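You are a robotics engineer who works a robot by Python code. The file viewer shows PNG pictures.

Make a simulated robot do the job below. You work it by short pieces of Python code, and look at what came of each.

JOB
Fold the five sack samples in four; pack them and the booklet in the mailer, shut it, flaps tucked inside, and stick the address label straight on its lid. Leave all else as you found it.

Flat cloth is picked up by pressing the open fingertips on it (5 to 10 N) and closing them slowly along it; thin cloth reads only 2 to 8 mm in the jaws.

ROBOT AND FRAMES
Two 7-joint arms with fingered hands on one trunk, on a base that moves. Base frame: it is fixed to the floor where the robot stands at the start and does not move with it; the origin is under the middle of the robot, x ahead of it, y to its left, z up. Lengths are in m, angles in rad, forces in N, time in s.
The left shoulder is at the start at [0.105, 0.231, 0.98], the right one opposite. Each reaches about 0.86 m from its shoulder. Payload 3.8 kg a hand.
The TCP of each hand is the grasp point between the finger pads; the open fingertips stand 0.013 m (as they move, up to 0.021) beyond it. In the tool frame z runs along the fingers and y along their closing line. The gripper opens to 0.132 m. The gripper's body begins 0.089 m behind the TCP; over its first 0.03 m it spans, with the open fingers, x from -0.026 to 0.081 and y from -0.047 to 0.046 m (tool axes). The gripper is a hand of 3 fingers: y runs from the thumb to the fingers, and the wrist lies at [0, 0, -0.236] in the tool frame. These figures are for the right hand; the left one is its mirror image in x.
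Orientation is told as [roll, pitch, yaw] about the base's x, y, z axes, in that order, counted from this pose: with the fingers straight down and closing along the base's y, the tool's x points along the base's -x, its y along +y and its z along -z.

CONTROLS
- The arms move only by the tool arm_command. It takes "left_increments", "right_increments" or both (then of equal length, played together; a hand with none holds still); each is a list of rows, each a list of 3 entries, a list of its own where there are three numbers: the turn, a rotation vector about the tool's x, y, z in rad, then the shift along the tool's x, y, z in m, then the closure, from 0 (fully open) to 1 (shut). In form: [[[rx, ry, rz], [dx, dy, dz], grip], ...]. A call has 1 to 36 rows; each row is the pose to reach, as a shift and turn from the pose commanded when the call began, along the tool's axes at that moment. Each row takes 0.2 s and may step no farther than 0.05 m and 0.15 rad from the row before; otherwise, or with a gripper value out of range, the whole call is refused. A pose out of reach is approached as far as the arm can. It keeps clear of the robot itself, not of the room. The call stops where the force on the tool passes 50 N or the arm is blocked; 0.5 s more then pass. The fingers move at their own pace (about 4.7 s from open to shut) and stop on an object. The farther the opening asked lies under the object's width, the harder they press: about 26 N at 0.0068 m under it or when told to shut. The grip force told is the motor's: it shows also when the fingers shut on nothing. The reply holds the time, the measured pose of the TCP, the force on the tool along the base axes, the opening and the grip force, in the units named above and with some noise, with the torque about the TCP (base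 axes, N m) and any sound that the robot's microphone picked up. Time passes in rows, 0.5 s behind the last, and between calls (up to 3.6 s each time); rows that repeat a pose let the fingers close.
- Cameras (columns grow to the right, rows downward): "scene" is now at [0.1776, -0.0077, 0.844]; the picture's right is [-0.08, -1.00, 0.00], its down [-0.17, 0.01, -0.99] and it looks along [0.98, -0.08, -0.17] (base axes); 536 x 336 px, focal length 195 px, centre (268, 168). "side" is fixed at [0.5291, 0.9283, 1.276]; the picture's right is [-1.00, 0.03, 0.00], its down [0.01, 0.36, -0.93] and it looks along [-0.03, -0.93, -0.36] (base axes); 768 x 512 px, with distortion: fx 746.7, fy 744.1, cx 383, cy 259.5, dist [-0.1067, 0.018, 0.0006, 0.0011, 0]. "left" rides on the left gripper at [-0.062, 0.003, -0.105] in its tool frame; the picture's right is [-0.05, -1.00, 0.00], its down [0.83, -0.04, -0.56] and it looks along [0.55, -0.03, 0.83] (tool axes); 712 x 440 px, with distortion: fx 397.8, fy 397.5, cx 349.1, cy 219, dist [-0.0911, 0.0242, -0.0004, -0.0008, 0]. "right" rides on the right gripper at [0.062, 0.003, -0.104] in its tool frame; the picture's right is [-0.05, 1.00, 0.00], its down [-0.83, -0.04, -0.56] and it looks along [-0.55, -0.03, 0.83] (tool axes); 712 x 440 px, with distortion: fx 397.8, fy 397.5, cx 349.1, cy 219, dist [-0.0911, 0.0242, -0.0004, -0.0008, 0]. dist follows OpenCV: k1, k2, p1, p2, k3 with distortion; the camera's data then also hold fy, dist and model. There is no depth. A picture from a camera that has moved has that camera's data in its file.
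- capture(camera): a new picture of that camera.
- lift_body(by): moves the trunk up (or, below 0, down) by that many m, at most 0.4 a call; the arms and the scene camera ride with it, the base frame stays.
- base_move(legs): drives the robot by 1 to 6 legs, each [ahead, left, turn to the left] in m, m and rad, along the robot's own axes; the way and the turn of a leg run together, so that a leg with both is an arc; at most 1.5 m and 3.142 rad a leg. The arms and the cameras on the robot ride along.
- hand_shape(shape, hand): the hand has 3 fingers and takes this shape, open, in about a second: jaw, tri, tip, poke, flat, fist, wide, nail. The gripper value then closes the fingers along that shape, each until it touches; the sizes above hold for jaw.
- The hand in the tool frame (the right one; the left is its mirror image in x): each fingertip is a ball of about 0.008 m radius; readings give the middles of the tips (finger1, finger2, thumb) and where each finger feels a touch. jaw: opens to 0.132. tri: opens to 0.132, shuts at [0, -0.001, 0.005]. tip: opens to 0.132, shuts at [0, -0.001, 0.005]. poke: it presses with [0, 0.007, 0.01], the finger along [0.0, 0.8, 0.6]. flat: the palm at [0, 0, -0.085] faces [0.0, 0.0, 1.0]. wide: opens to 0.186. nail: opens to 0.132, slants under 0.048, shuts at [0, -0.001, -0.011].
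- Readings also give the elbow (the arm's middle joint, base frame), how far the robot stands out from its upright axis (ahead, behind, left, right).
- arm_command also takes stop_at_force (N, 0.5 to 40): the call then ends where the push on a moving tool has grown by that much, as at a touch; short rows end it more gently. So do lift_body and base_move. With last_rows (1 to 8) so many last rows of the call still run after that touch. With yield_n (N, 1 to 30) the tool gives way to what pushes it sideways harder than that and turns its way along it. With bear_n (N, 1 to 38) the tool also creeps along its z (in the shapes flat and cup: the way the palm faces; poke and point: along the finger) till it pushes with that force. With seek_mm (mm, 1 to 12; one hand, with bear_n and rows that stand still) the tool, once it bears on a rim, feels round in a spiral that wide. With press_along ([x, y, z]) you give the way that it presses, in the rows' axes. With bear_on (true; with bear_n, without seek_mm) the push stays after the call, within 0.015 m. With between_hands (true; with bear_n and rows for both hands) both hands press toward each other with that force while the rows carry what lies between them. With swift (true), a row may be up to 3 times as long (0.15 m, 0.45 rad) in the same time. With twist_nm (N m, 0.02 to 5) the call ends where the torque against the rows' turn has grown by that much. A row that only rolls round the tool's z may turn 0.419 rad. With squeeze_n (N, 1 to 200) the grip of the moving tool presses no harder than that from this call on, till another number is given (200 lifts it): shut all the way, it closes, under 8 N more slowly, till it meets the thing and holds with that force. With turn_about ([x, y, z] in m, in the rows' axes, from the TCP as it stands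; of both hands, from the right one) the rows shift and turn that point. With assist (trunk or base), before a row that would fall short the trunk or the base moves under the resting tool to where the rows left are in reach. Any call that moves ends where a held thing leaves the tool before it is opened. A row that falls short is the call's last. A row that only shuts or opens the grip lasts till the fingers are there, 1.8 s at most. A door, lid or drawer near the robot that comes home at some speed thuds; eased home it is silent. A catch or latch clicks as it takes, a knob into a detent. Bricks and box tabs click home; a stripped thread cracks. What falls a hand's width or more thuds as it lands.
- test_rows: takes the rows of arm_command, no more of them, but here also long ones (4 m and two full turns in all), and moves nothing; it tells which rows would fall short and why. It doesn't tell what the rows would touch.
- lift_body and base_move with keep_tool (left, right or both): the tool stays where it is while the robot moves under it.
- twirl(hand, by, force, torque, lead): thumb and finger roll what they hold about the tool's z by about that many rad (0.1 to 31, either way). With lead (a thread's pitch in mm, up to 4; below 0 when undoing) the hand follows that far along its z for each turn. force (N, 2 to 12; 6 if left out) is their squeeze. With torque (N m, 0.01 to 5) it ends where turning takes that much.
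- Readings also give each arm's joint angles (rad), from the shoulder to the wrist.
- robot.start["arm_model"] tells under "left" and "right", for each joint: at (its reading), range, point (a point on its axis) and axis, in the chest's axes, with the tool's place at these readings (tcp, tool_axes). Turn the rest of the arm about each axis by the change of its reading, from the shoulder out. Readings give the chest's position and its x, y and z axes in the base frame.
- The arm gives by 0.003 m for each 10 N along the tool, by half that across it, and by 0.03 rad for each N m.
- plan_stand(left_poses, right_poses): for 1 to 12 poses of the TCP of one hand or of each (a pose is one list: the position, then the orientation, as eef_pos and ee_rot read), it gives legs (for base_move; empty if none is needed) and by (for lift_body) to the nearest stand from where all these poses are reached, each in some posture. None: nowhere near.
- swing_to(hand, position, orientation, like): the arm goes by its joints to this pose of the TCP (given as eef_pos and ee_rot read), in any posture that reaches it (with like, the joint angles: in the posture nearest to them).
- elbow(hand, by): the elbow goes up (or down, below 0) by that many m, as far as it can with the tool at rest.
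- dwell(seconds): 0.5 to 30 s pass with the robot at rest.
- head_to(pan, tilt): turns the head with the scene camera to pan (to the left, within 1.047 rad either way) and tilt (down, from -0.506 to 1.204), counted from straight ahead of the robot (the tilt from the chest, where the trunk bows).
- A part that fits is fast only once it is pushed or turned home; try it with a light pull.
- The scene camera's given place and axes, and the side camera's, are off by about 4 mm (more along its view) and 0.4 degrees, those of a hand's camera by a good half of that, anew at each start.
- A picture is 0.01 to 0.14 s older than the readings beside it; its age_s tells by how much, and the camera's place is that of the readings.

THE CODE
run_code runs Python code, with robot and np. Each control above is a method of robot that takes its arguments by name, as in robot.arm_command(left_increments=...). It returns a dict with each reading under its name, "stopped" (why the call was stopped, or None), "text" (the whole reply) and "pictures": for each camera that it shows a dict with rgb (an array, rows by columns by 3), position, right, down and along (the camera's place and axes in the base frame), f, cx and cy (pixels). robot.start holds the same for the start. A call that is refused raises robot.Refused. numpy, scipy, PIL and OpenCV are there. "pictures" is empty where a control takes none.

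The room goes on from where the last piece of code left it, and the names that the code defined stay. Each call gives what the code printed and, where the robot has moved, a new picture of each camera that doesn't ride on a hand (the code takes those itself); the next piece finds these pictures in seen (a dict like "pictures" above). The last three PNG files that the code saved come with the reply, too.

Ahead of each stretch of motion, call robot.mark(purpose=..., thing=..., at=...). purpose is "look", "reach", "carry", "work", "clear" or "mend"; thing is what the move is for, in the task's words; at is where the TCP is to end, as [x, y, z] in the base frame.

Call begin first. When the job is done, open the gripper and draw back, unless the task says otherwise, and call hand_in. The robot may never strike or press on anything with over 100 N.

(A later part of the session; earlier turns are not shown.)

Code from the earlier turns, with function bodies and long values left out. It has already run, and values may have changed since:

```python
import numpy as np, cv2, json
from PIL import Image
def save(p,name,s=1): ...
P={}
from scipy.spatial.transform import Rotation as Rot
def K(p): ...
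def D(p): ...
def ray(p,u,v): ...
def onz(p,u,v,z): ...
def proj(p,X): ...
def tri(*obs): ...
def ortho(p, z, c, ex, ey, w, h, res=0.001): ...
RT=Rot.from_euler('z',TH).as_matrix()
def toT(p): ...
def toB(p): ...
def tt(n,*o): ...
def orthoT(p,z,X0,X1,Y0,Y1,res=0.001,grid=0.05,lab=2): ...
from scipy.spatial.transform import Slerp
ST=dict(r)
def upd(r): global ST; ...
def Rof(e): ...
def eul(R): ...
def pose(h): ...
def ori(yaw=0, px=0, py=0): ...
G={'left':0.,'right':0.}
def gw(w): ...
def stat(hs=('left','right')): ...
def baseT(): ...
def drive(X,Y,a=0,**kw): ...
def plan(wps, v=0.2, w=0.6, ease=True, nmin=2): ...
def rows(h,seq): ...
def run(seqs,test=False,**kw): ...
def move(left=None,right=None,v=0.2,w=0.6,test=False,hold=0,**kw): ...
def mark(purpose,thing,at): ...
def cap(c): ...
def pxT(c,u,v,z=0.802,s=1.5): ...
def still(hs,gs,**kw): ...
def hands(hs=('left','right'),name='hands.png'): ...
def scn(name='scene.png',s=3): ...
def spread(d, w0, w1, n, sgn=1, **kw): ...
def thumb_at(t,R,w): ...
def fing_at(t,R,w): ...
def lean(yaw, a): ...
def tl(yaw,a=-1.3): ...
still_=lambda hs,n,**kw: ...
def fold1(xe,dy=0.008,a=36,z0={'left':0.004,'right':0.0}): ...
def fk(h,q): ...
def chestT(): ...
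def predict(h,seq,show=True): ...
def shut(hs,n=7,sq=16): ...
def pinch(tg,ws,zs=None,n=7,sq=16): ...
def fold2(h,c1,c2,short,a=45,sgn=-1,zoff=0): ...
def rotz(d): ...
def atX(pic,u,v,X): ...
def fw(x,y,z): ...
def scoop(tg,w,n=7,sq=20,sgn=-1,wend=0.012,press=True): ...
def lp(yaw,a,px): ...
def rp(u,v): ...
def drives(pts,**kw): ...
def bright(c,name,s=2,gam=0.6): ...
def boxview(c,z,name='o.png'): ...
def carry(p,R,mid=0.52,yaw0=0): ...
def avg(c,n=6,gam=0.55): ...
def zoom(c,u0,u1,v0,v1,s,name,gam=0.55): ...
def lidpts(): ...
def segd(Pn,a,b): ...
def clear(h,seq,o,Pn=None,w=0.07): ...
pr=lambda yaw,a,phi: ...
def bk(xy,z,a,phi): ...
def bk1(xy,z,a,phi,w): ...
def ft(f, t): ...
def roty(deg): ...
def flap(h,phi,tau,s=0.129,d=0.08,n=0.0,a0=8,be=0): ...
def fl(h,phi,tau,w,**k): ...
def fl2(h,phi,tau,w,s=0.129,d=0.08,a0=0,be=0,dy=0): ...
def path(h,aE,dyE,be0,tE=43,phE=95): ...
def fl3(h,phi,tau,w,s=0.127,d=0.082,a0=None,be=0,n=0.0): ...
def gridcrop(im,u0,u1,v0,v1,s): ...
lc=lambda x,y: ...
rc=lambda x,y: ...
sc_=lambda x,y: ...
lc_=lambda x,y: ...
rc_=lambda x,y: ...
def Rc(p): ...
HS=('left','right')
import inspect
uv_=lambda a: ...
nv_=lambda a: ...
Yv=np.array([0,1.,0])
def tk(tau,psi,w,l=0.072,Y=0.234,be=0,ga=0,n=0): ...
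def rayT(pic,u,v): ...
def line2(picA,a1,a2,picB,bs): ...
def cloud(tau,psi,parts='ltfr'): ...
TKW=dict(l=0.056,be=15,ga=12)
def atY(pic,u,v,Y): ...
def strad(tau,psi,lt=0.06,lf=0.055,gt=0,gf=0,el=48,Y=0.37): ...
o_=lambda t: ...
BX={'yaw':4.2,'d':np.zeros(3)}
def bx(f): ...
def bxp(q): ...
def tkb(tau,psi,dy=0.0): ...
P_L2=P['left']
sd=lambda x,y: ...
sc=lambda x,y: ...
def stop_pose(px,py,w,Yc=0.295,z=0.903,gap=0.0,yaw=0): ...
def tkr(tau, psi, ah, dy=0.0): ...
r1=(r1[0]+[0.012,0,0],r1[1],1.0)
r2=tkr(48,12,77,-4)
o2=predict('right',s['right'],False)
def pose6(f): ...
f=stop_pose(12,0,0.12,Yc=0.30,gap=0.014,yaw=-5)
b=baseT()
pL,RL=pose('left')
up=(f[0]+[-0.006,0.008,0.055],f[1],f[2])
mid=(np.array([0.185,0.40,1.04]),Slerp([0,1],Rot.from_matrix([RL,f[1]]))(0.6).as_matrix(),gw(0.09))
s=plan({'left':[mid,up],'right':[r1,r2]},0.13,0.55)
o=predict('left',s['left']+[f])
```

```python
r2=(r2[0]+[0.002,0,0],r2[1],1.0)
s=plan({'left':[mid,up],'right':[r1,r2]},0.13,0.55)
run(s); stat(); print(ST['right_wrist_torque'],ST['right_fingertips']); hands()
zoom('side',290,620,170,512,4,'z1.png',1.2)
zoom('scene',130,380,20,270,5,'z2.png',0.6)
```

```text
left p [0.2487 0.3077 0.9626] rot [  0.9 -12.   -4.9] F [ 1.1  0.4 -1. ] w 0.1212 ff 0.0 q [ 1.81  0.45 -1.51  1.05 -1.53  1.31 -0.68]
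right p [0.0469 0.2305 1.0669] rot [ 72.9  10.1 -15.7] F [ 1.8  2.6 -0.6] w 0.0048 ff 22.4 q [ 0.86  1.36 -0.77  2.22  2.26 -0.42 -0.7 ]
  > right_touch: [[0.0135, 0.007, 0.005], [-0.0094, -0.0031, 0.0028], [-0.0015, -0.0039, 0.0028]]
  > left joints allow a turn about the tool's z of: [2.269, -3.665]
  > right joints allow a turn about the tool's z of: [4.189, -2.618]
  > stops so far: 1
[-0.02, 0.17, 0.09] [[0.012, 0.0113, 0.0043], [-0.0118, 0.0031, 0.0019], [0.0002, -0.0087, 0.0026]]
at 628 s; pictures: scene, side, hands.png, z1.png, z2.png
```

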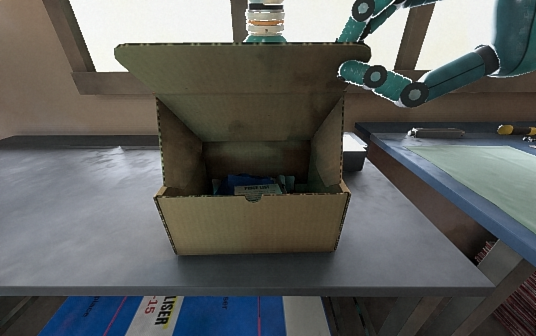

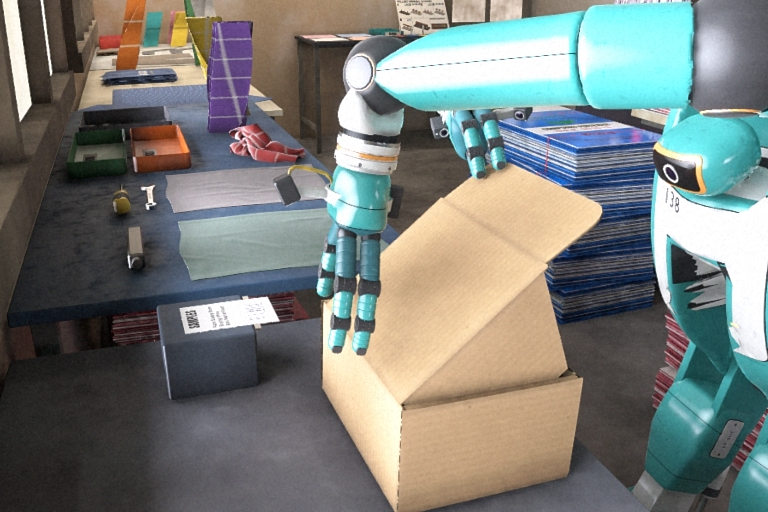

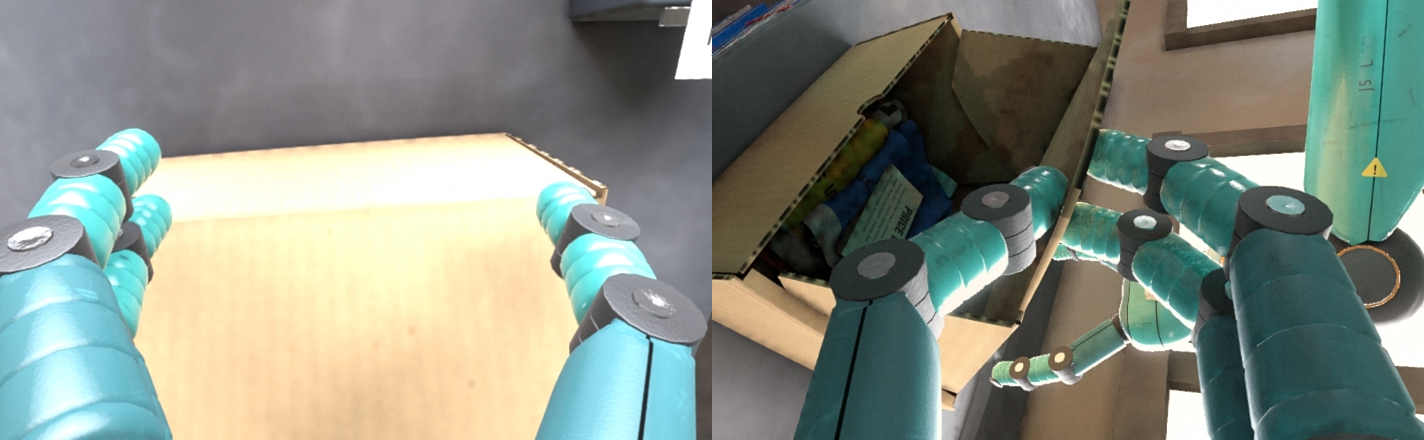

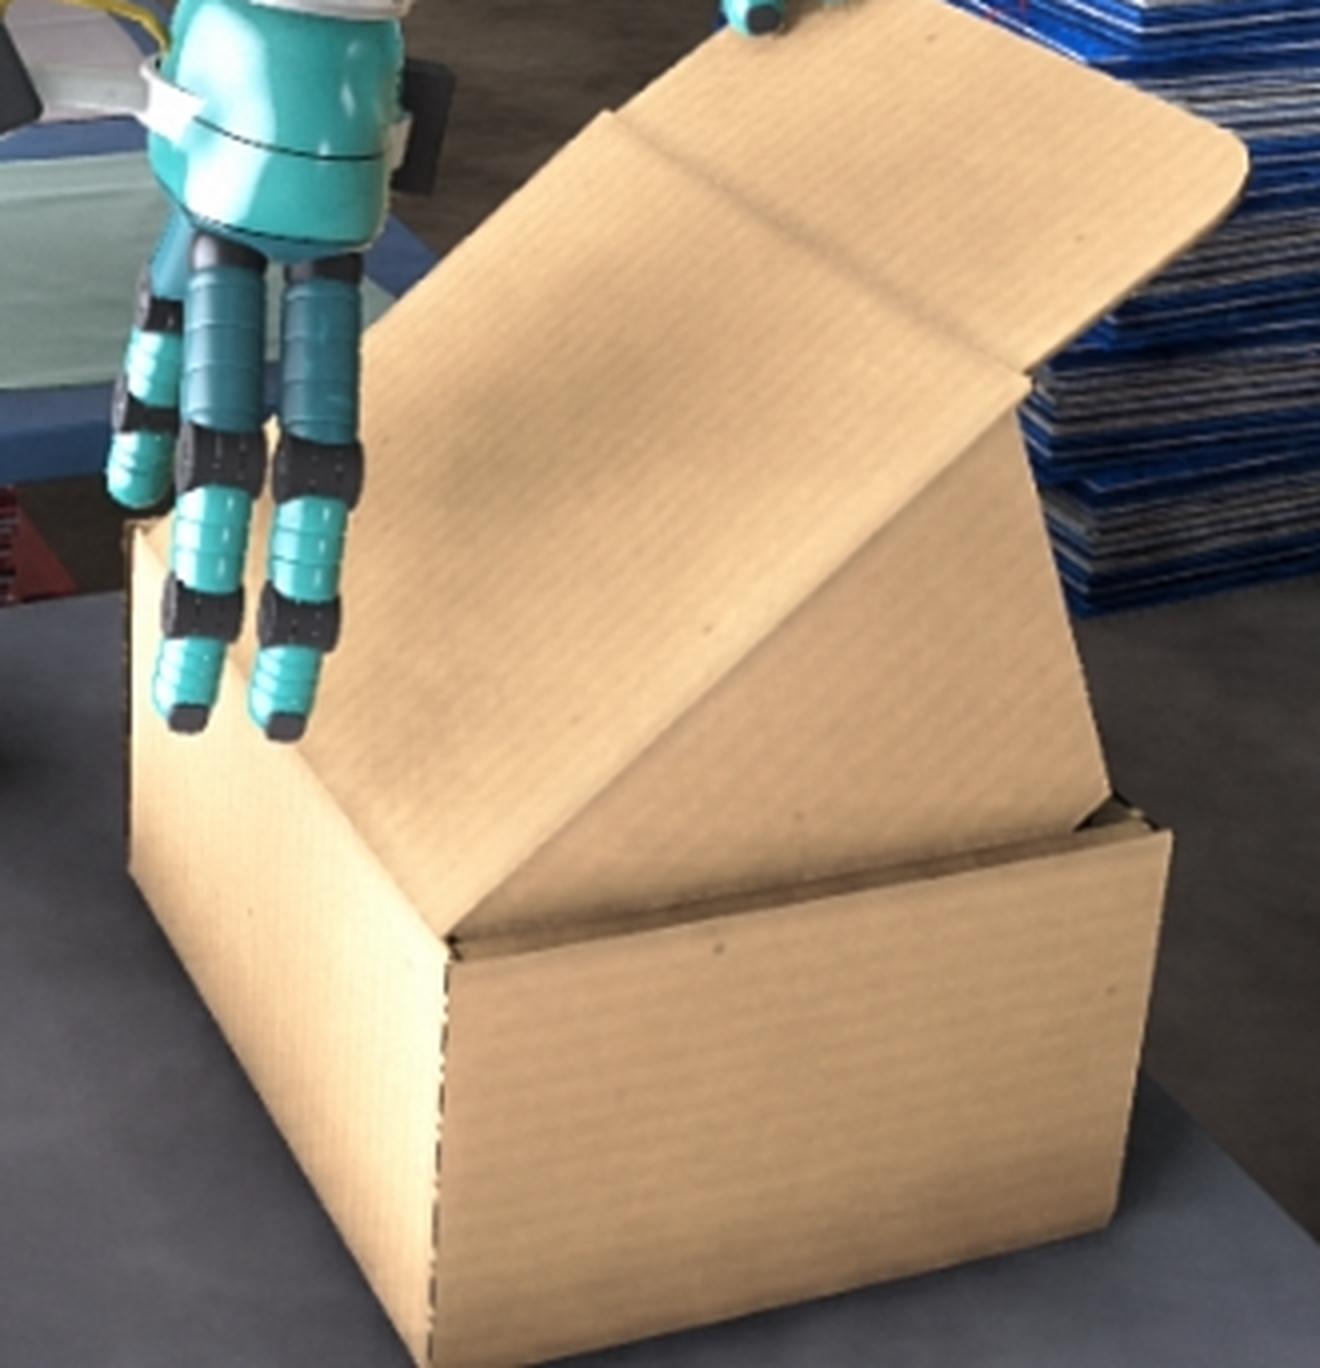

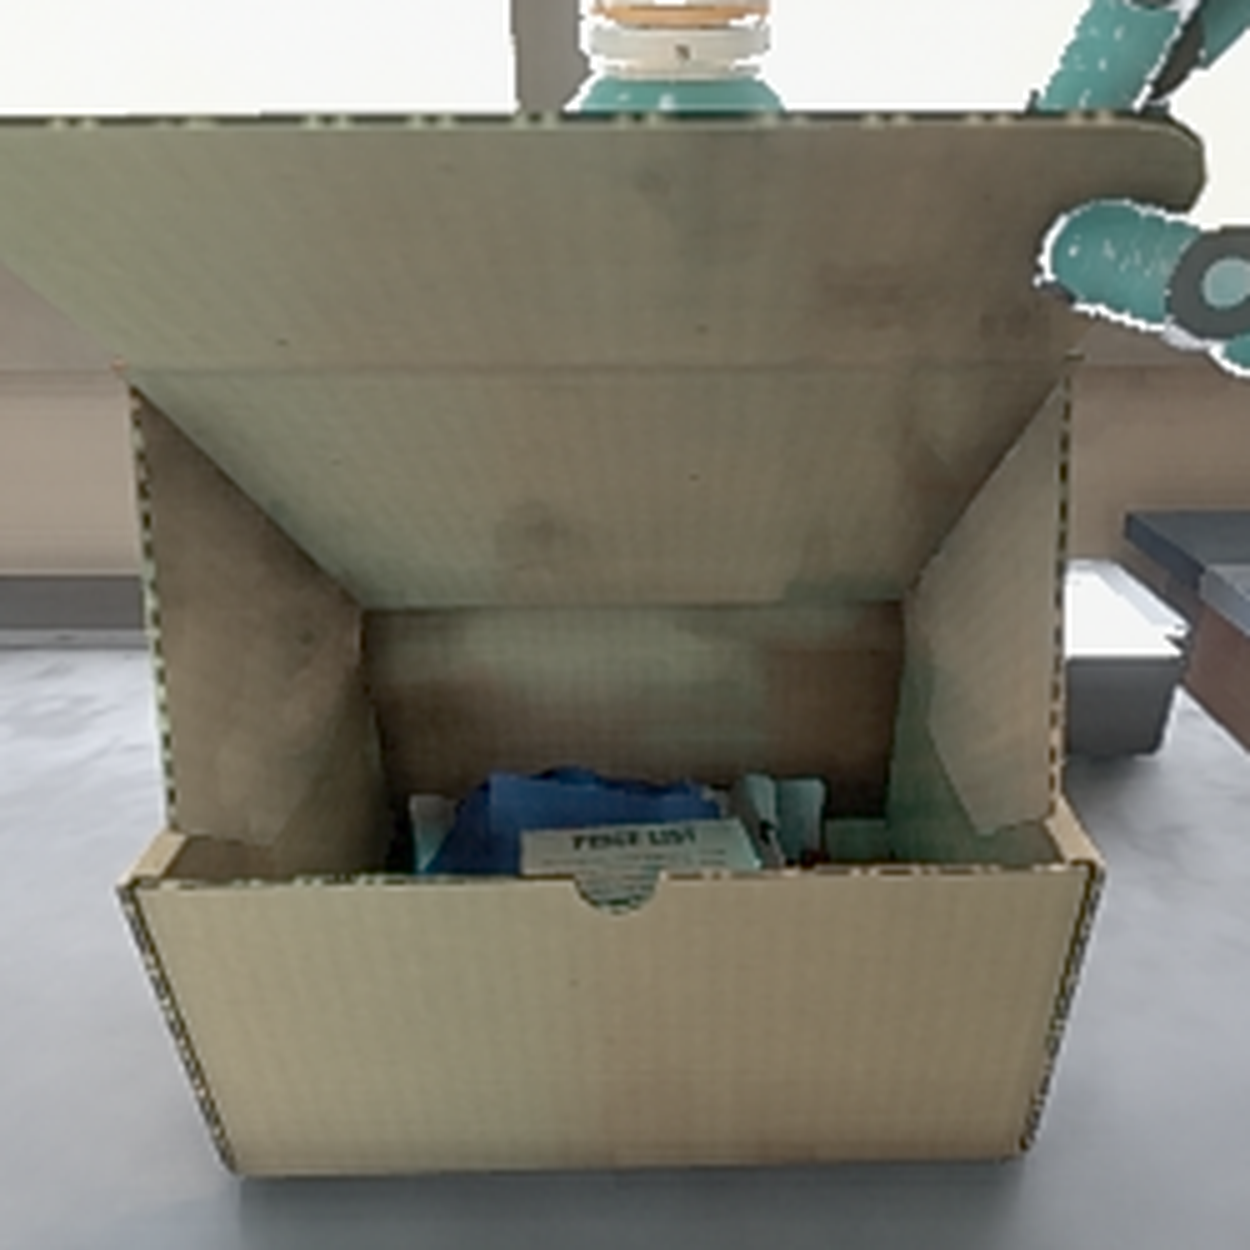

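```python
pl=P['left']; P_L3=pl
for uv in [(165,157),(503,133)]: print('foot',pxT(pl,*uv,0.807,1))
for uv in [(200,221),(520,199),(607,195)]: print('hinge',pxT(pl,*uv,0.918,1))
ps_=P['side']; pc_=P['scene']
sd=lambda x,y:(ps_,290+x/4-0.375,170+y/4-0.375); sc=lambda x,y:(pc_,130+x/5-0.4,20+y/5-0.4)
tt('FL rim',sd(1170,832),sc(118,888)); tt('crease L',sd(1031,380),sc(117,368))
print('tip',line2(ps_,o_(sd(950,2)),o_(sd(1225,128)),pc_,[o_(sc(50,120)),o_(sc(1100,118))]))
print('crease',line2(ps_,o_(sd(605,111)),o_(sd(1031,376)),pc_,[o_(sc(120,370)),o_(sc(1080,360))]))
for n_,t in (('FL rim',sc(118,888)),('FR rim',sc(1105,866)),('BR rim side',sd(125,524)),('BL rim side',sd(452,962))):
    print(n_,pxT(t[0],t[1],t[2],0.915,1))
pL,RL=pose('left'); print([ (pL+RL@np.array(t)).round(4) for t in ST['left_fingertips']])
```

```text
foot [0.231  0.4389 0.807 ]
foot [0.2404 0.2032 0.807 ]
hinge [0.2252 0.3743 0.918 ]
hinge [0.2313 0.2349 0.918 ]
hinge [0.2321 0.1956 0.918 ]
FL rim [0.0455 0.4428 0.9144] [0.0009, 0.0009]
crease L [0.0883 0.4323 1.0314] [0.0016, 0.0016]
tip [[0.0174 0.3939 1.0736]
 [0.0233 0.2395 1.0742]]
crease [[0.0843 0.4309 1.0303]
 [0.0951 0.2098 1.0313]]
FL rim [0.0439 0.4426 0.915 ]
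FR rim [0.0546 0.1952 0.915 ]
BR rim side [0.2386 0.1889 0.915 ]
BL rim side [0.228 0.44  0.915]
[array([0.2669, 0.3747, 0.9604]), array([0.2439, 0.3769, 0.9548]), array([0.2441, 0.239 , 0.9568])]
at 628 s; pictures: none, as the robot has not moved
```

```python
HG=np.array([0.227,0,0.9165])
pR,RR=pose('right')
for be,ga,dy in ((15,12,-4),(15,12,0),(15,12,8)):
    seq=[]; cf=[]
    for ps in np.arange(12,82,5):
        k=min(1,(ps-9)/40); tau=50-4*min(1,(ps-9)/30)
        seq.append(tkr(tau,ps,tau+ps+21,-4+(dy+4)*k)); cf.append((tau,ps))
    print(dy); o=predict('right',seq)
    print(np.array([clear('right',[f],[oo],cloud(*c_,'lfr'))[0] for f,oo,c_ in zip(seq,o,cf)]).round(3)[8:,3:5].T)
```

```text
-4
[ 0.82  1.38 -0.76  2.27  2.2  -0.35 -0.76] elb [-0.19  -0.234  1.144] wr [-0.019  0.011  1.128] 0.0
[ 0.73  1.36 -0.74  2.31  2.09 -0.26 -0.93] elb [-0.199 -0.236  1.129] wr [-0.033  0.012  1.109] 0.0
[ 0.61  1.3  -0.68  2.32  2.   -0.21 -1.15] elb [-0.211 -0.234  1.1  ] wr [-0.043  0.013  1.085] 0.0
[ 0.43  1.15 -0.55  2.29  1.94 -0.25 -1.48] elb [-0.235 -0.222  1.043] wr [-0.05   0.013  1.051] 0.0
[ 0.28  0.93 -0.4   2.21  1.95 -0.39 -1.9 ] elb [-0.264 -0.19   0.977] wr [-0.048  0.014  1.017] 0.0
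[ 0.25  0.85 -0.36  2.18  1.97 -0.44 -2.04] elb [-0.273 -0.175  0.958] wr [-0.046  0.014  1.005] 0.0
[[0.11  0.106 0.101 0.092 0.082 0.072]
 [0.03  0.027 0.022 0.018 0.013 0.008]]
0
[ 0.81  1.38 -0.76  2.27  2.21 -0.36 -0.77] elb [-0.189 -0.234  1.142] wr [-0.017  0.011  1.128] 0.0
[ 0.7   1.33 -0.69  2.28  2.14 -0.33 -0.99] elb [-0.199 -0.234  1.119] wr [-0.026  0.01   1.109] 0.0
[ 0.56  1.24 -0.59  2.27  2.09 -0.34 -1.26] elb [-0.212 -0.229  1.08 ] wr [-0.03   0.008  1.085] 0.0
[ 0.41  1.08 -0.47  2.23  2.06 -0.4  -1.61] elb [-0.235 -0.213  1.026] wr [-0.035  0.008  1.051] 0.0
[ 0.3   0.9  -0.37  2.16  2.05 -0.51 -1.98] elb [-0.259 -0.183  0.971] wr [-0.033  0.008  1.017] 0.0
[ 0.27  0.83 -0.34  2.13  2.06 -0.55 -2.11] elb [-0.265 -0.17   0.955] wr [-0.03   0.008  1.005] 0.0
[[0.107 0.103 0.098 0.09  0.08  0.07 ]
 [0.028 0.024 0.02  0.016 0.011 0.006]]
8
[ 0.81  1.37 -0.75  2.26  2.22 -0.38 -0.78] elb [-0.189 -0.233  1.14 ] wr [-0.015  0.01   1.128] 0.0
[ 0.68  1.28 -0.63  2.23  2.21 -0.45 -1.08] elb [-0.196 -0.229  1.103] wr [-0.012  0.006  1.109] 0.0
[ 0.56  1.15 -0.51  2.17  2.22 -0.55 -1.4 ] elb [-0.205 -0.217  1.058] wr [-0.004  0.002  1.085] 0.0
[ 0.44  1.01 -0.42  2.11  2.2  -0.63 -1.75] elb [-0.223 -0.199  1.01 ] wr [-0.002 -0.001  1.051] 0.0
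[ 0.36  0.86 -0.34  2.04  2.18 -0.71 -2.09] elb [-0.24  -0.172  0.967] wr [-0.    -0.001  1.017] 0.0
[ 0.34  0.8  -0.32  2.01  2.18 -0.75 -2.2 ] elb [-0.245 -0.162  0.954] wr [ 0.002 -0.001  1.005] 0.0
[[0.101 0.097 0.093 0.087 0.077 0.067]
 [0.024 0.02  0.015 0.011 0.007 0.002]]
at 628 s; pictures: none, as the robot has not moved
```

```python
pL,RL=pose('left'); RL2=ori(-5,12,0)
b1=(np.array([0.2545,0.307,0.935]),RL2,G['left']); b2=(np.array([0.2555,0.307,0.908]),RL2,G['left']); b3=(np.array([0.2465,0.307,0.907]),RL2,G['left'])
mark('reach','back wall of the mailer, to brace it',b2[0])
move(left=[b1,b2],v=0.07,w=0.4); stat(['left'])
def fq(ps): 
    tau=50-4*min(1,(ps-9)/30); return tkr(tau,ps,tau+ps+22,-3)
mark('work','front tuck flap of the mailer',fq(77)[0])
pss=[13,18,23,28,33,38,41]
sL=[(b2[0]+(b3[0]-b2[0])*min(1,(i+1)/4),RL2,G['left']) for i in range(len(pss)+2)]
sR=[fq(ps) for ps in pss]+[fq(41)]*2
run({'left':sL,'right':sR},stop_at_force=25); stat(); print(ST['right_wrist_torque'],ST['right_fingertips']); hands()
```

```text
left p [0.255  0.3071 0.9082] rot [  1.3 -11.8  -5.4] F [ 1.4  0.5 -0.6] w 0.1215 ff 0.1 q [ 1.73  0.38 -1.54  0.96 -1.57  1.24 -0.71]
  > left_touch: [-, -, [0.0094, -0.0697, -0.0188]]
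  > right_touch: [[0.013, 0.0067, 0.0067], [-0.0092, -0.0033, 0.0024], [-0.0013, -0.003, 0.0014]]
  > left joints allow a turn about the tool's z of: [2.269, -3.665]
  > stops so far: 1
left p [0.2474 0.3076 0.9073] rot [  1.  -11.9  -4.6] F [ 4.3  0.3 -1.6] w 0.12 ff 0.1 q [ 1.73  0.41 -1.55  1.03 -1.58  1.24 -0.66]
right p [0.0369 0.2306 1.0458] rot [ 79.2 -21.4 -15.2] F [-1.7  2.9  0.1] w 0.0045 ff 22.3 q [ 0.59  1.28 -0.64  2.3   2.05 -0.26 -1.19]
  > left_touch: [-, -, [0.0075, -0.0696, -0.0195]]
  > right_touch: [[0.0138, 0.0087, 0.0059], [-0.0087, -0.0031, 0.0031], [-0.0025, -0.003, 0.0022]]
  > left joints allow a turn about the tool's z of: [2.269, -3.665]
  > right joints allow a turn about the tool's z of: [4.887, -2.094]
  > stops so far: 1
[0.07, 0.33, 0.06] [[0.012, 0.013, 0.0058], [-0.0119, 0.002, 0.0021], [-0.0003, -0.0076, 0.0021]]
at 631 s; pictures: scene, side, hands.png
```

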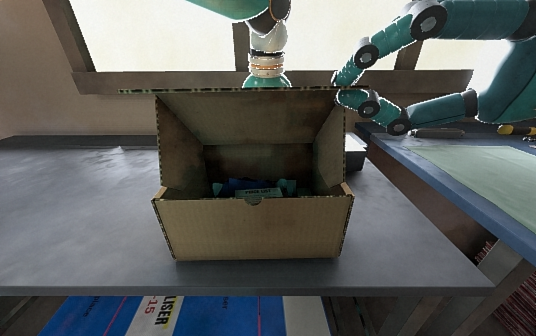

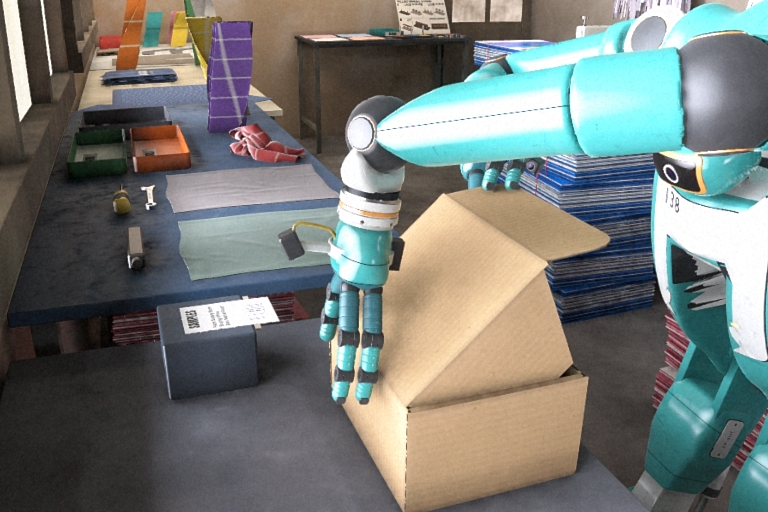

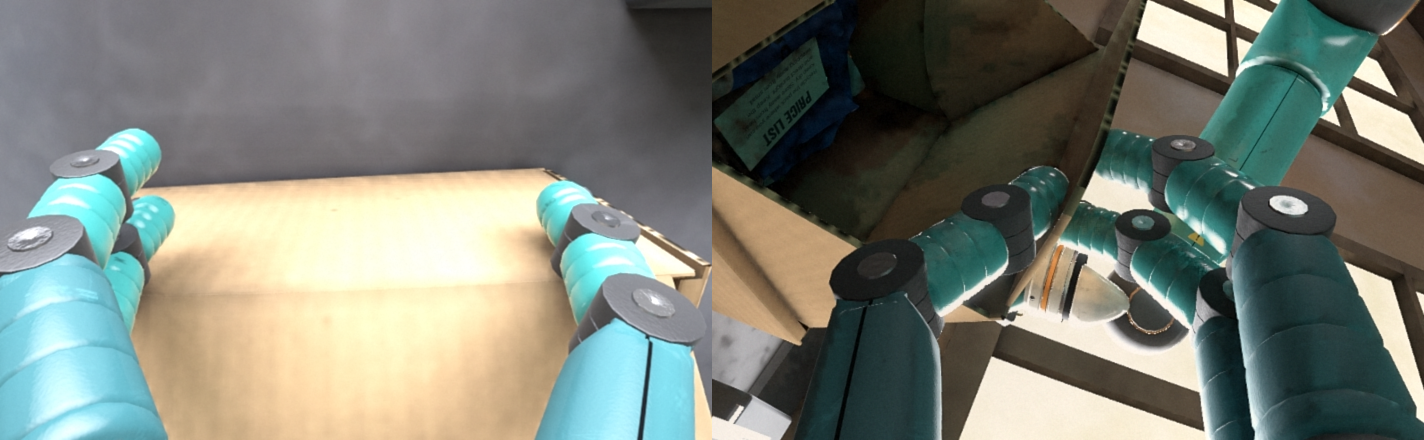

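```python
zoom('left',500,712,140,440,4,'z1.png',1.0)
zoom('side',290,620,170,512,4,'z2.png',1.2)
Image.fromarray(P_L3['rgb'][110:280,470:680]).resize((840,680),Image.LANCZOS).save('z3.png')
```

```text
at 631 s; pictures: z1.png, z2.png, z3.png
```

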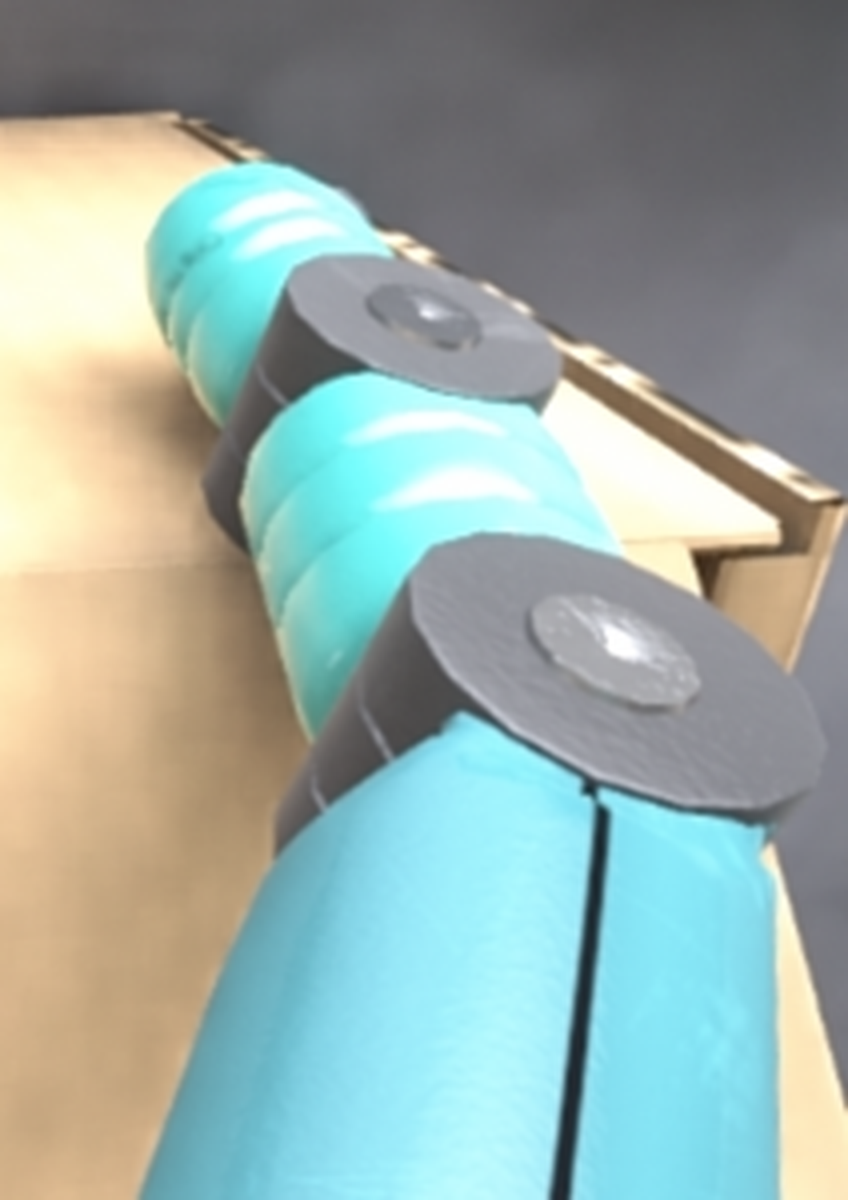

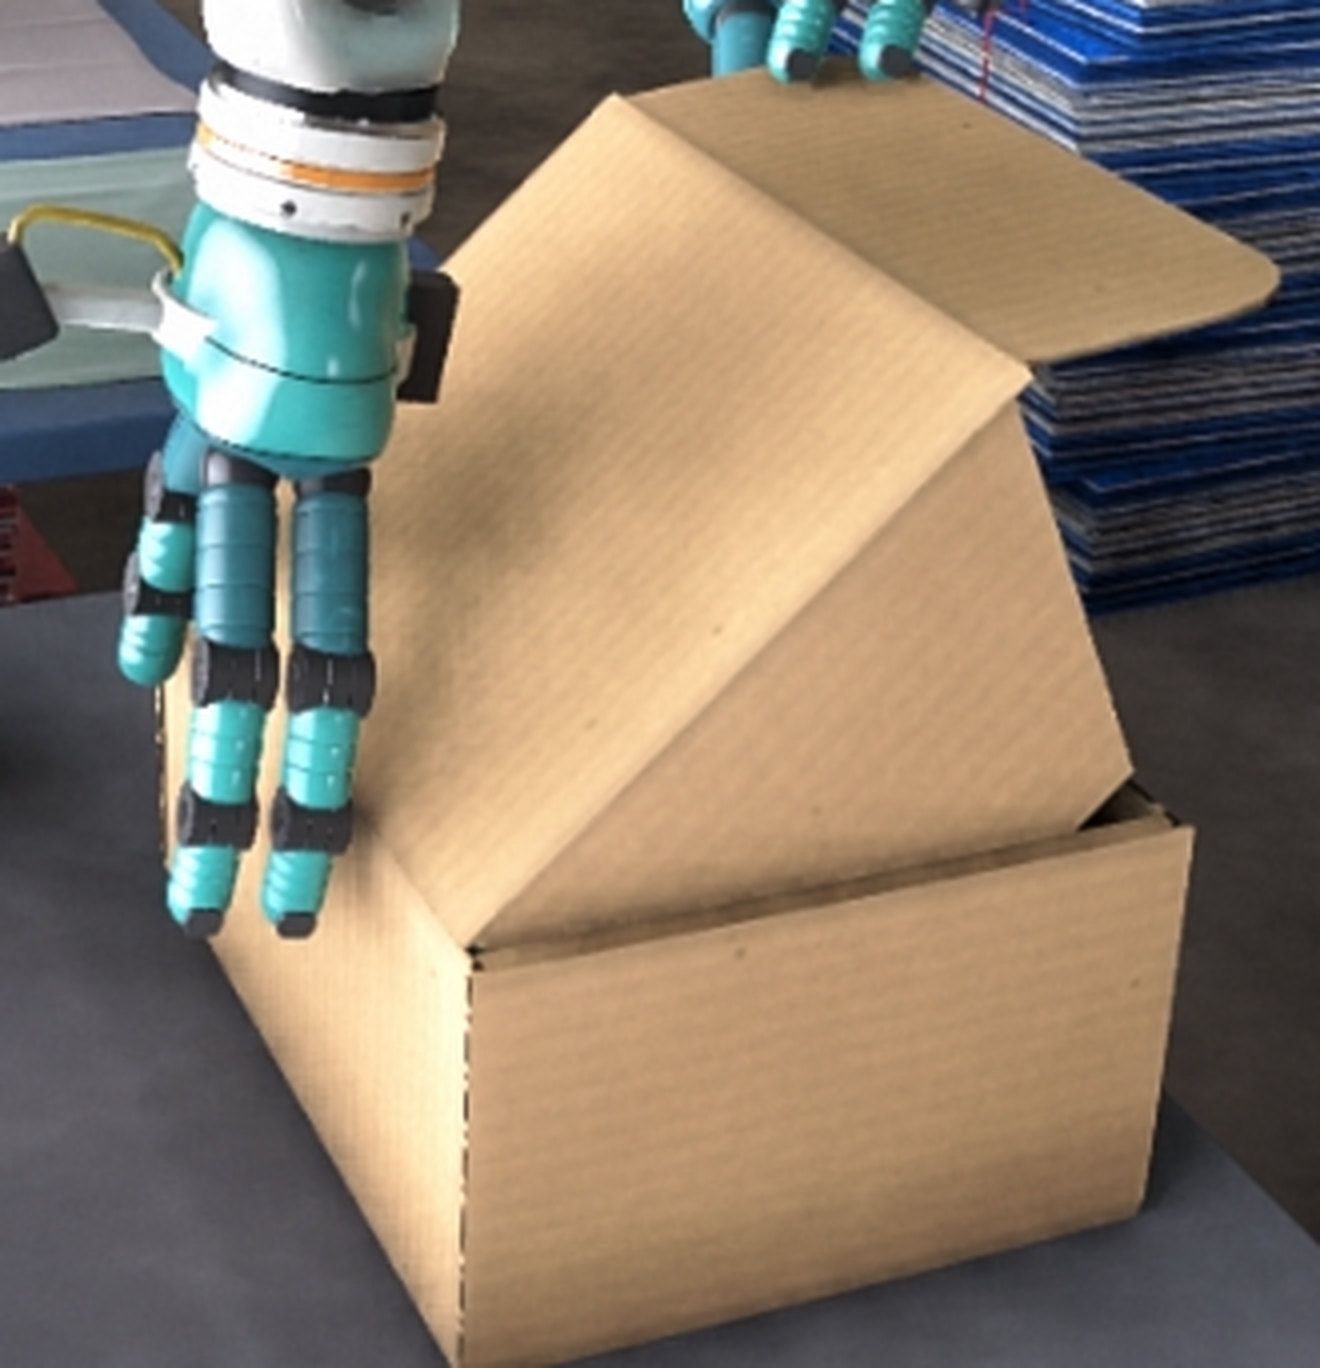

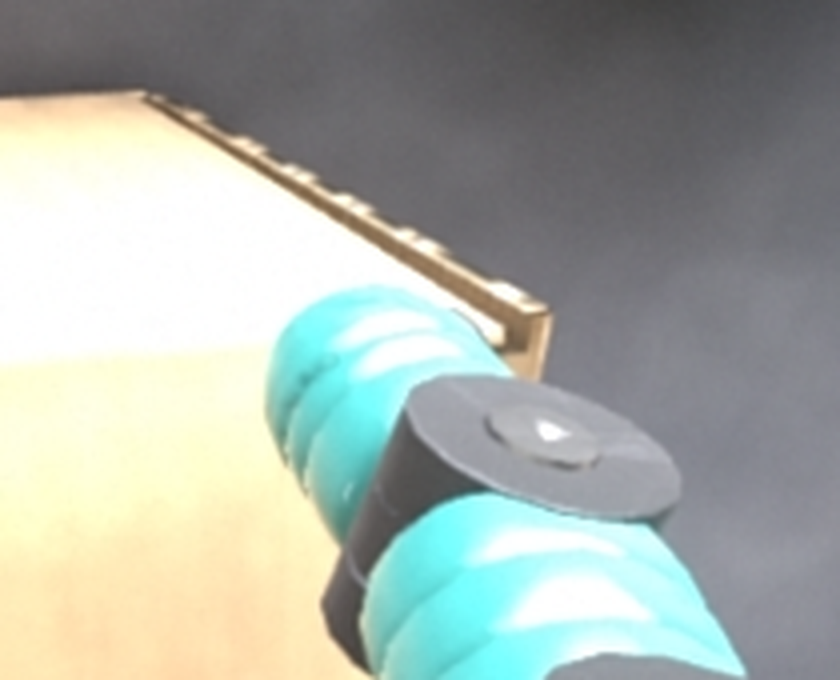

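```python
HG=np.array([0.226,0,0.9165])
sR=[fq(ps) for ps in (44,49,54,59,64,69,73,76)]+[fq(76)]*2
run({'right':sR},stop_at_force=20); stat(); print(ST['right_wrist_torque'],ST['right_fingertips']); hands()
zoom('side',290,620,170,512,4,'z2.png',1.2)
```

```text
left p [0.2463 0.3063 0.9072] rot [  0.8 -11.8  -4.9] F [ 1.9 -0.2 -0.4] w 0.1197 ff 0.1 q [ 1.72  0.41 -1.55  1.03 -1.58  1.23 -0.66]
right p [0.0469 0.2299 1.0108] rot [ 92.4 -55.4 -24. ] F [0.3 3.6 0.1] w 0.0042 ff 22.2 q [ 0.25  0.85 -0.36  2.16  2.02 -0.47 -2.09]
  > left_touch: [-, -, [0.0088, -0.0697, -0.0187]]
  > right_touch: [[0.0142, 0.0086, 0.0058], [-0.0086, -0.0019, 0.0032], [-0.0025, -0.0031, 0.0019]]
  > right joints allow a turn about the tool's z of: [5.76, -1.047]
  > stops so far: 1
[0.12, 0.22, 0.12] [[0.0122, 0.0134, 0.0046], [-0.0119, 0.002, 0.0021], [0.0001, -0.0097, 0.0038]]
at 633 s; pictures: scene, side, hands.png, z2.png
```

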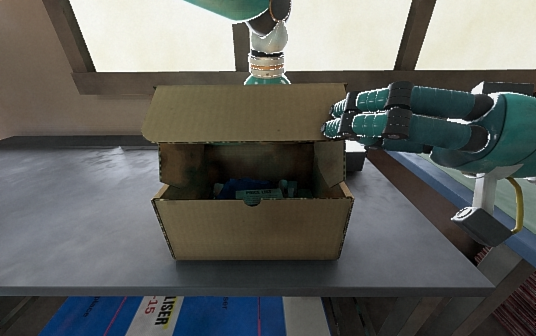

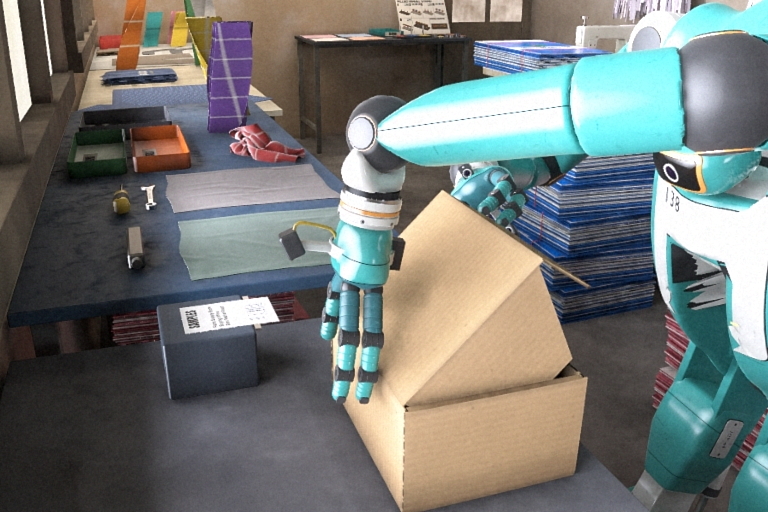

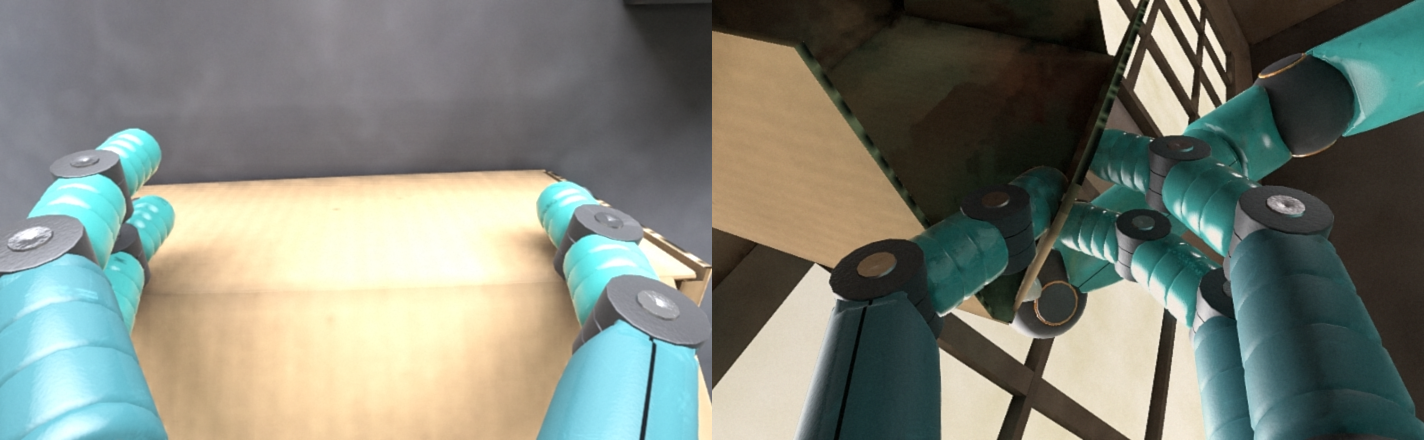

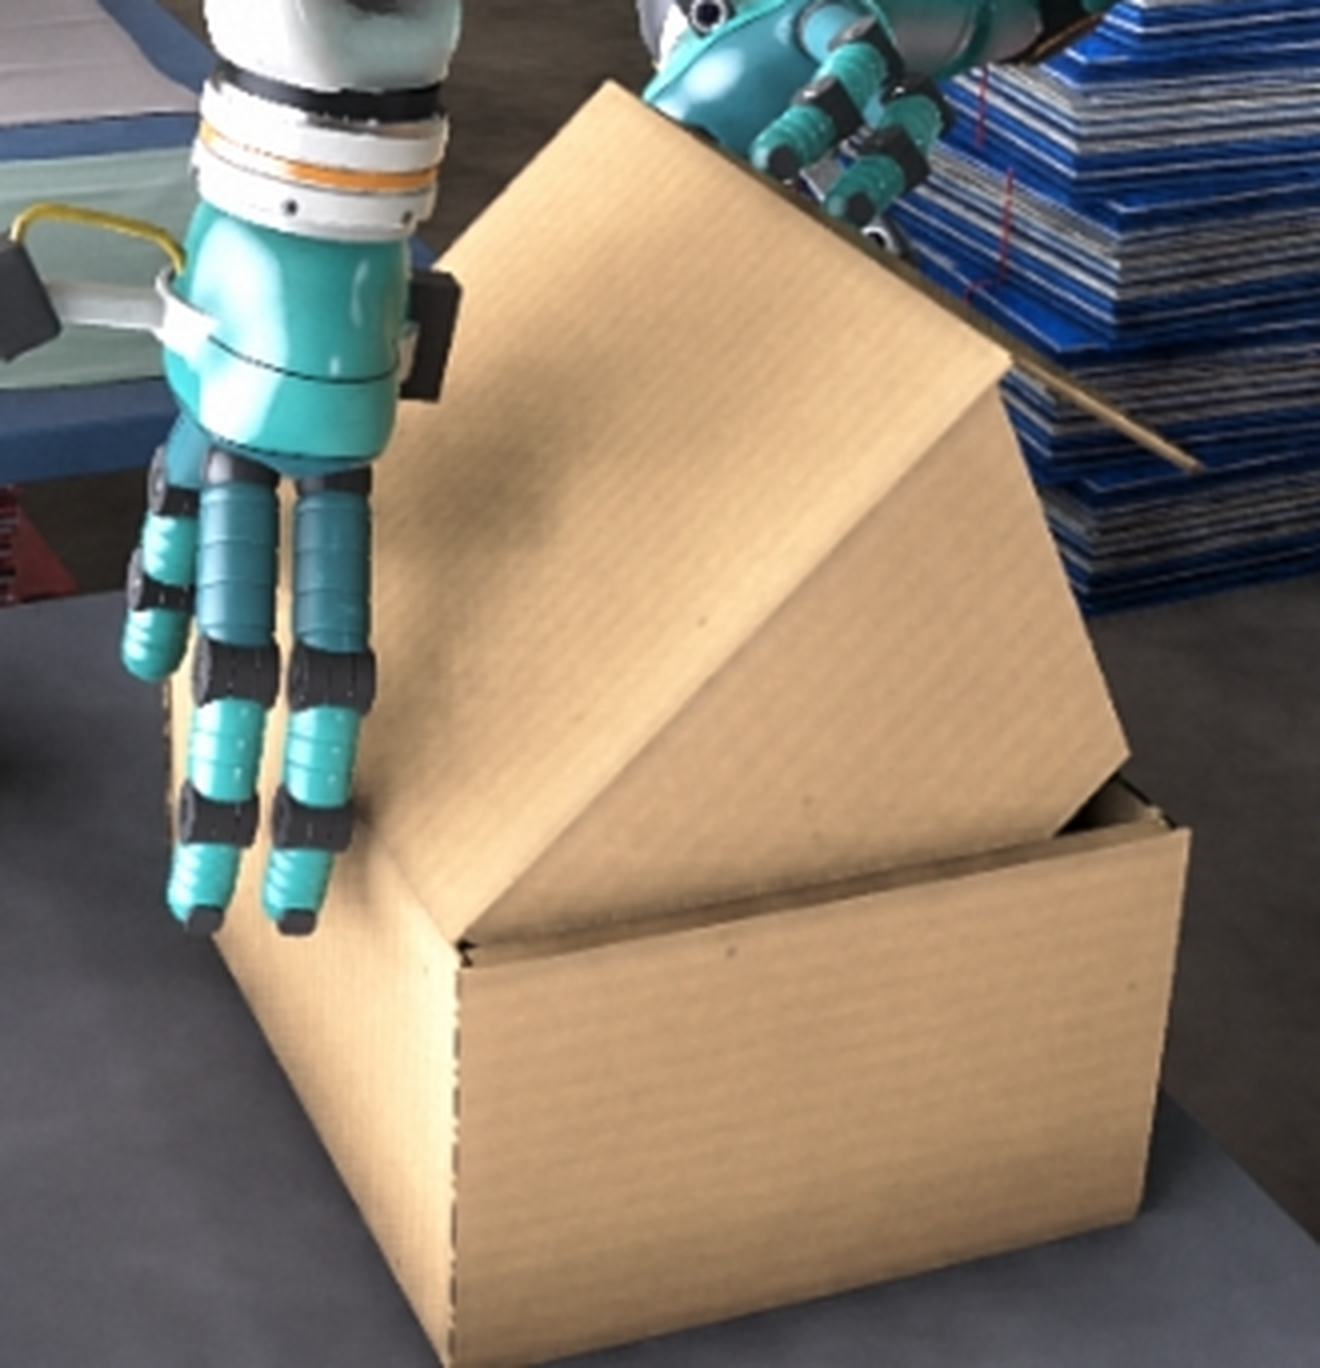

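```python
ps_=P['side']; sd=lambda x,y:(ps_,290+x/4-0.375,170+y/4-0.375)
for n_,q,Y in (('crease L',sd(1008,357),0.432),('hinge L',sd(462,940),0.434),('tip L',sd(1200,468),0.415),('FL',sd(1188,829),0.4428),('crease R',sd(608,82),0.207)): print(n_,atY(*q,Y))
def stradR(tau,psi,lt=0.06,lf=0.04,gt=0,gf=0,el=35,Y=0.265):
    a=tau+psi; C=HG+0.18*uv_(tau); r=0.0098
    Fb=C+lt*uv_(a)+(r+gt)*nv_(a); Tb=C-lf*uv_(tau)+(r+gf)*nv_(tau)
    e=np.radians(el); k=0.012*np.cos(e)+0.001*np.sin(e); dv=Tb-Fb; L=np.linalg.norm(dv)
    w=np.sqrt(L*L-k*k)-0.017; b=np.arctan2(dv[2],dv[0])-np.arcsin(k/L)
    y=-np.array([np.cos(b),0,np.sin(b)]); d=np.array([np.sin(b),0,-np.cos(b)]); z=Yv*np.cos(e)+d*np.sin(e)
    R=np.c_[np.cross(y,z),y,z]
    return (thumb_at(Tb+Y*Yv,R,w),R,gw(w))
def handpts(h,f=None):
    p,R=pose(h) if f is None else f[:2]; w=ST[h+'_grip_width']; k=0.04+0.3*w; sx=-1 if h=='left' else 1; Q=[]
    for x,s_ in ((0.012,1),(-0.012,1),(0,-1)):
        for t in np.linspace(0,1,6): Q+=[(1-t)*np.array([x,s_*(w/2+0.008),0.005])+t*np.array([x,s_*k,-0.042]),(1-t)*np.array([x,s_*k,-0.042])+t*np.array([x,s_*0.033,-0.09])]
    Q+=[[x,y,z] for x in (-0.028,0.028) for y in (-0.04,0,0.04) for z in (-0.09,-0.115,-0.14)]+[[0.04*np.cos(t),0.04*np.sin(t),z] for t in np.arange(0,6.3,0.8) for z in (-0.17,-0.2,-0.236,-0.27)]+[[-sx*0.042,y,z] for y in (-0.02,0.02) for z in (-0.09,-0.13)]
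    return p+np.array(Q)@R.T
pR,RR=pose('right'); LH=handpts('left')
for el,lf in ((25,0.04),(40,0.04),(40,0.055)):
    kw=dict(el=el,lf=lf)
    g=stradR(47,62,gt=0.012,gf=0.012,**kw); Rm=Slerp([0,1],Rot.from_matrix([RR,g[1]]))
    w1=(pR+[-0.004,-0.042,0.006],RR,gw(0.015)); w2=(np.array([0.055,0.175,1.06]),Rm(0.5).as_matrix(),gw(0.05)); w3=(g[0]-g[1][:,2]*0.045+[0,0,0.01],g[1],g[2])
    s=plan({'right':[w1,w2,w3,g]},0.12,0.6)['right']
    cf=[(48,ps) for ps in np.arange(62,112,6)]+[(t,110) for t in np.arange(51,70,3)]
    rest=[stradR(*c_,lt=0.06 if c_[0]<55 else 0.052,**kw) for c_ in cf]
    print('--',el,lf); o=predict('right',s+rest)
    print('lid',np.array([clear('right',[f],[oo],cloud(*c_))[0] for f,oo,c_ in zip(rest,o[len(s):],cf)]).min(0).round(3),'lefthand',clear('right',s+rest,o,LH).min(0).round(3))
```

```text
crease L [0.0957 0.432  1.0391]
hinge L [0.2235 0.434  0.9162]
tip L [0.0299 0.415  0.9963]
FL [0.0415 0.4428 0.9148]
crease R [0.097  0.207  1.0416]
-- 25 0.04
[ 0.21  0.86 -0.31  2.16  2.07 -0.51 -2.12] elb [-0.282 -0.179  0.96 ] wr [-0.044 -0.004  1.006] 0.0
[ 0.27  0.96 -0.18  2.1   2.19 -0.76 -2.18] elb [-0.265 -0.199  0.99 ] wr [-0.014 -0.049  1.052] 0.0
[ 0.59  1.02 -0.26  1.93  2.2  -1.05 -2.21] elb [-0.186 -0.196  1.036] wr [ 0.056 -0.045  1.125] 0.0
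[ 0.9   0.92 -0.46  1.77  2.09 -1.2  -2.24] elb [-0.111 -0.154  1.062] wr [0.111 0.018 1.164] 0.0
[ 0.87  0.87 -0.52  1.81  2.   -1.12 -2.25] elb [-0.113 -0.143  1.041] wr [0.101 0.047 1.127] 0.0
[ 0.82  0.87 -0.5   1.87  1.91 -1.05 -2.37] elb [-0.124 -0.148  1.033] wr [0.085 0.047 1.12 ] 0.0
[ 0.77  0.87 -0.49  1.92  1.82 -0.98 -2.49] elb [-0.135 -0.152  1.024] wr [0.071 0.047 1.111] 0.0
[ 0.7   0.87 -0.48  1.98  1.73 -0.9  -2.62] elb [-0.15  -0.156  1.012] wr [0.053 0.047 1.095] 0.0
[ 0.63  0.87 -0.49  2.02  1.68 -0.85 -2.68] elb [-0.167 -0.159  1.   ] wr [0.037 0.047 1.074] 0.0
[ 0.53  0.85 -0.5   2.06  1.6  -0.76 -2.84] elb [-0.192 -0.161  0.982] wr [0.014 0.047 1.042] 0.0
[ 0.53  0.85 -0.5   2.06  1.6  -0.76 -2.84] elb [-0.192 -0.161  0.982] wr [0.014 0.047 1.042] 0.0
lid [ 0.135  0.031  0.016  0.036 -0.003  0.   ] lefthand [0.194 0.12  0.102 0.133 0.035 0.   ]
-- 40 0.04
[ 0.21  0.86 -0.31  2.16  2.07 -0.51 -2.12] elb [-0.281 -0.179  0.96 ] wr [-0.043 -0.004  1.006] 0.0
[ 0.27  0.98 -0.2   2.11  2.17 -0.73 -2.14] elb [-0.266 -0.204  0.996] wr [-0.018 -0.047  1.052] 0.0
[ 0.57  1.1  -0.26  2.    2.18 -1.   -2.12] elb [-0.198 -0.212  1.054] wr [ 0.038 -0.048  1.136] 0.0
[ 0.99  1.02 -0.49  1.8   2.08 -1.27 -2.11] elb [-0.109 -0.169  1.099] wr [0.105 0.012 1.206] 0.0
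[ 1.11  0.91 -0.62  1.76  1.96 -1.3  -2.09] elb [-0.074 -0.132  1.102] wr [0.119 0.073 1.202] 0.0
[ 1.05  0.91 -0.64  1.84  1.87 -1.22 -2.12] elb [-0.084 -0.137  1.087] wr [0.101 0.081 1.177] 0.0
[ 1.    0.94 -0.64  1.94  1.73 -1.12 -2.17] elb [-0.096 -0.148  1.081] wr [0.075 0.081 1.169] 0.0
[ 0.95  0.97 -0.64  2.03  1.58 -1.01 -2.22] elb [-0.108 -0.158  1.075] wr [0.052 0.081 1.157] 0.0
[ 0.86  0.99 -0.65  2.14  1.39 -0.9  -2.23] elb [-0.127 -0.169  1.061] wr [0.021 0.081 1.132] 0.0
[ 0.79  0.99 -0.67  2.19  1.27 -0.84 -2.24] elb [-0.142 -0.174  1.048] wr [0.002 0.081 1.109] 0.0
[ 0.71  0.98 -0.69  2.23  1.12 -0.78 -2.26] elb [-0.159 -0.177  1.033] wr [-0.017  0.081  1.084] 0.0
lid [ 0.137  0.034  0.019  0.032 -0.003  0.   ] lefthand [0.158 0.098 0.087 0.125 0.033 0.   ]
-- 40 0.055
[ 0.21  0.86 -0.31  2.16  2.07 -0.51 -2.12] elb [-0.281 -0.179  0.96 ] wr [-0.043 -0.003  1.006] 0.0
[ 0.27  0.98 -0.2   2.11  2.17 -0.73 -2.14] elb [-0.265 -0.204  0.996] wr [-0.017 -0.047  1.052] 0.0
[ 0.58  1.1  -0.27  1.98  2.19 -1.02 -2.1 ] elb [-0.196 -0.211  1.054] wr [ 0.042 -0.049  1.135] 0.0
[ 1.01  1.   -0.51  1.74  2.1  -1.3  -2.11] elb [-0.102 -0.162  1.097] wr [0.119 0.012 1.2  ] 0.0
[ 1.12  0.88 -0.63  1.68  1.99 -1.34 -2.1 ] elb [-0.069 -0.124  1.099] wr [0.135 0.073 1.195] 0.0
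[ 1.07  0.88 -0.65  1.75  1.92 -1.26 -2.13] elb [-0.077 -0.128  1.085] wr [0.119 0.081 1.17 ] 0.0
[ 1.03  0.9  -0.65  1.84  1.81 -1.18 -2.17] elb [-0.087 -0.138  1.08 ] wr [0.098 0.081 1.164] 0.0
[ 0.99  0.93 -0.65  1.92  1.69 -1.09 -2.22] elb [-0.097 -0.146  1.075] wr [0.08  0.081 1.156] 0.0
[ 0.91  0.95 -0.65  2.03  1.54 -0.99 -2.25] elb [-0.114 -0.158  1.063] wr [0.051 0.081 1.136] 0.0
[ 0.85  0.96 -0.67  2.08  1.45 -0.92 -2.26] elb [-0.127 -0.164  1.053] wr [0.032 0.081 1.116] 0.0
[ 0.78  0.97 -0.69  2.14  1.31 -0.85 -2.27] elb [-0.142 -0.169  1.041] wr [0.012 0.081 1.094] 0.0
lid [ 0.132  0.028  0.013  0.029 -0.002  0.   ] lefthand [0.153 0.092 0.081 0.121 0.025 0.   ]
at 633 s; pictures: none, as the robot has not moved
```

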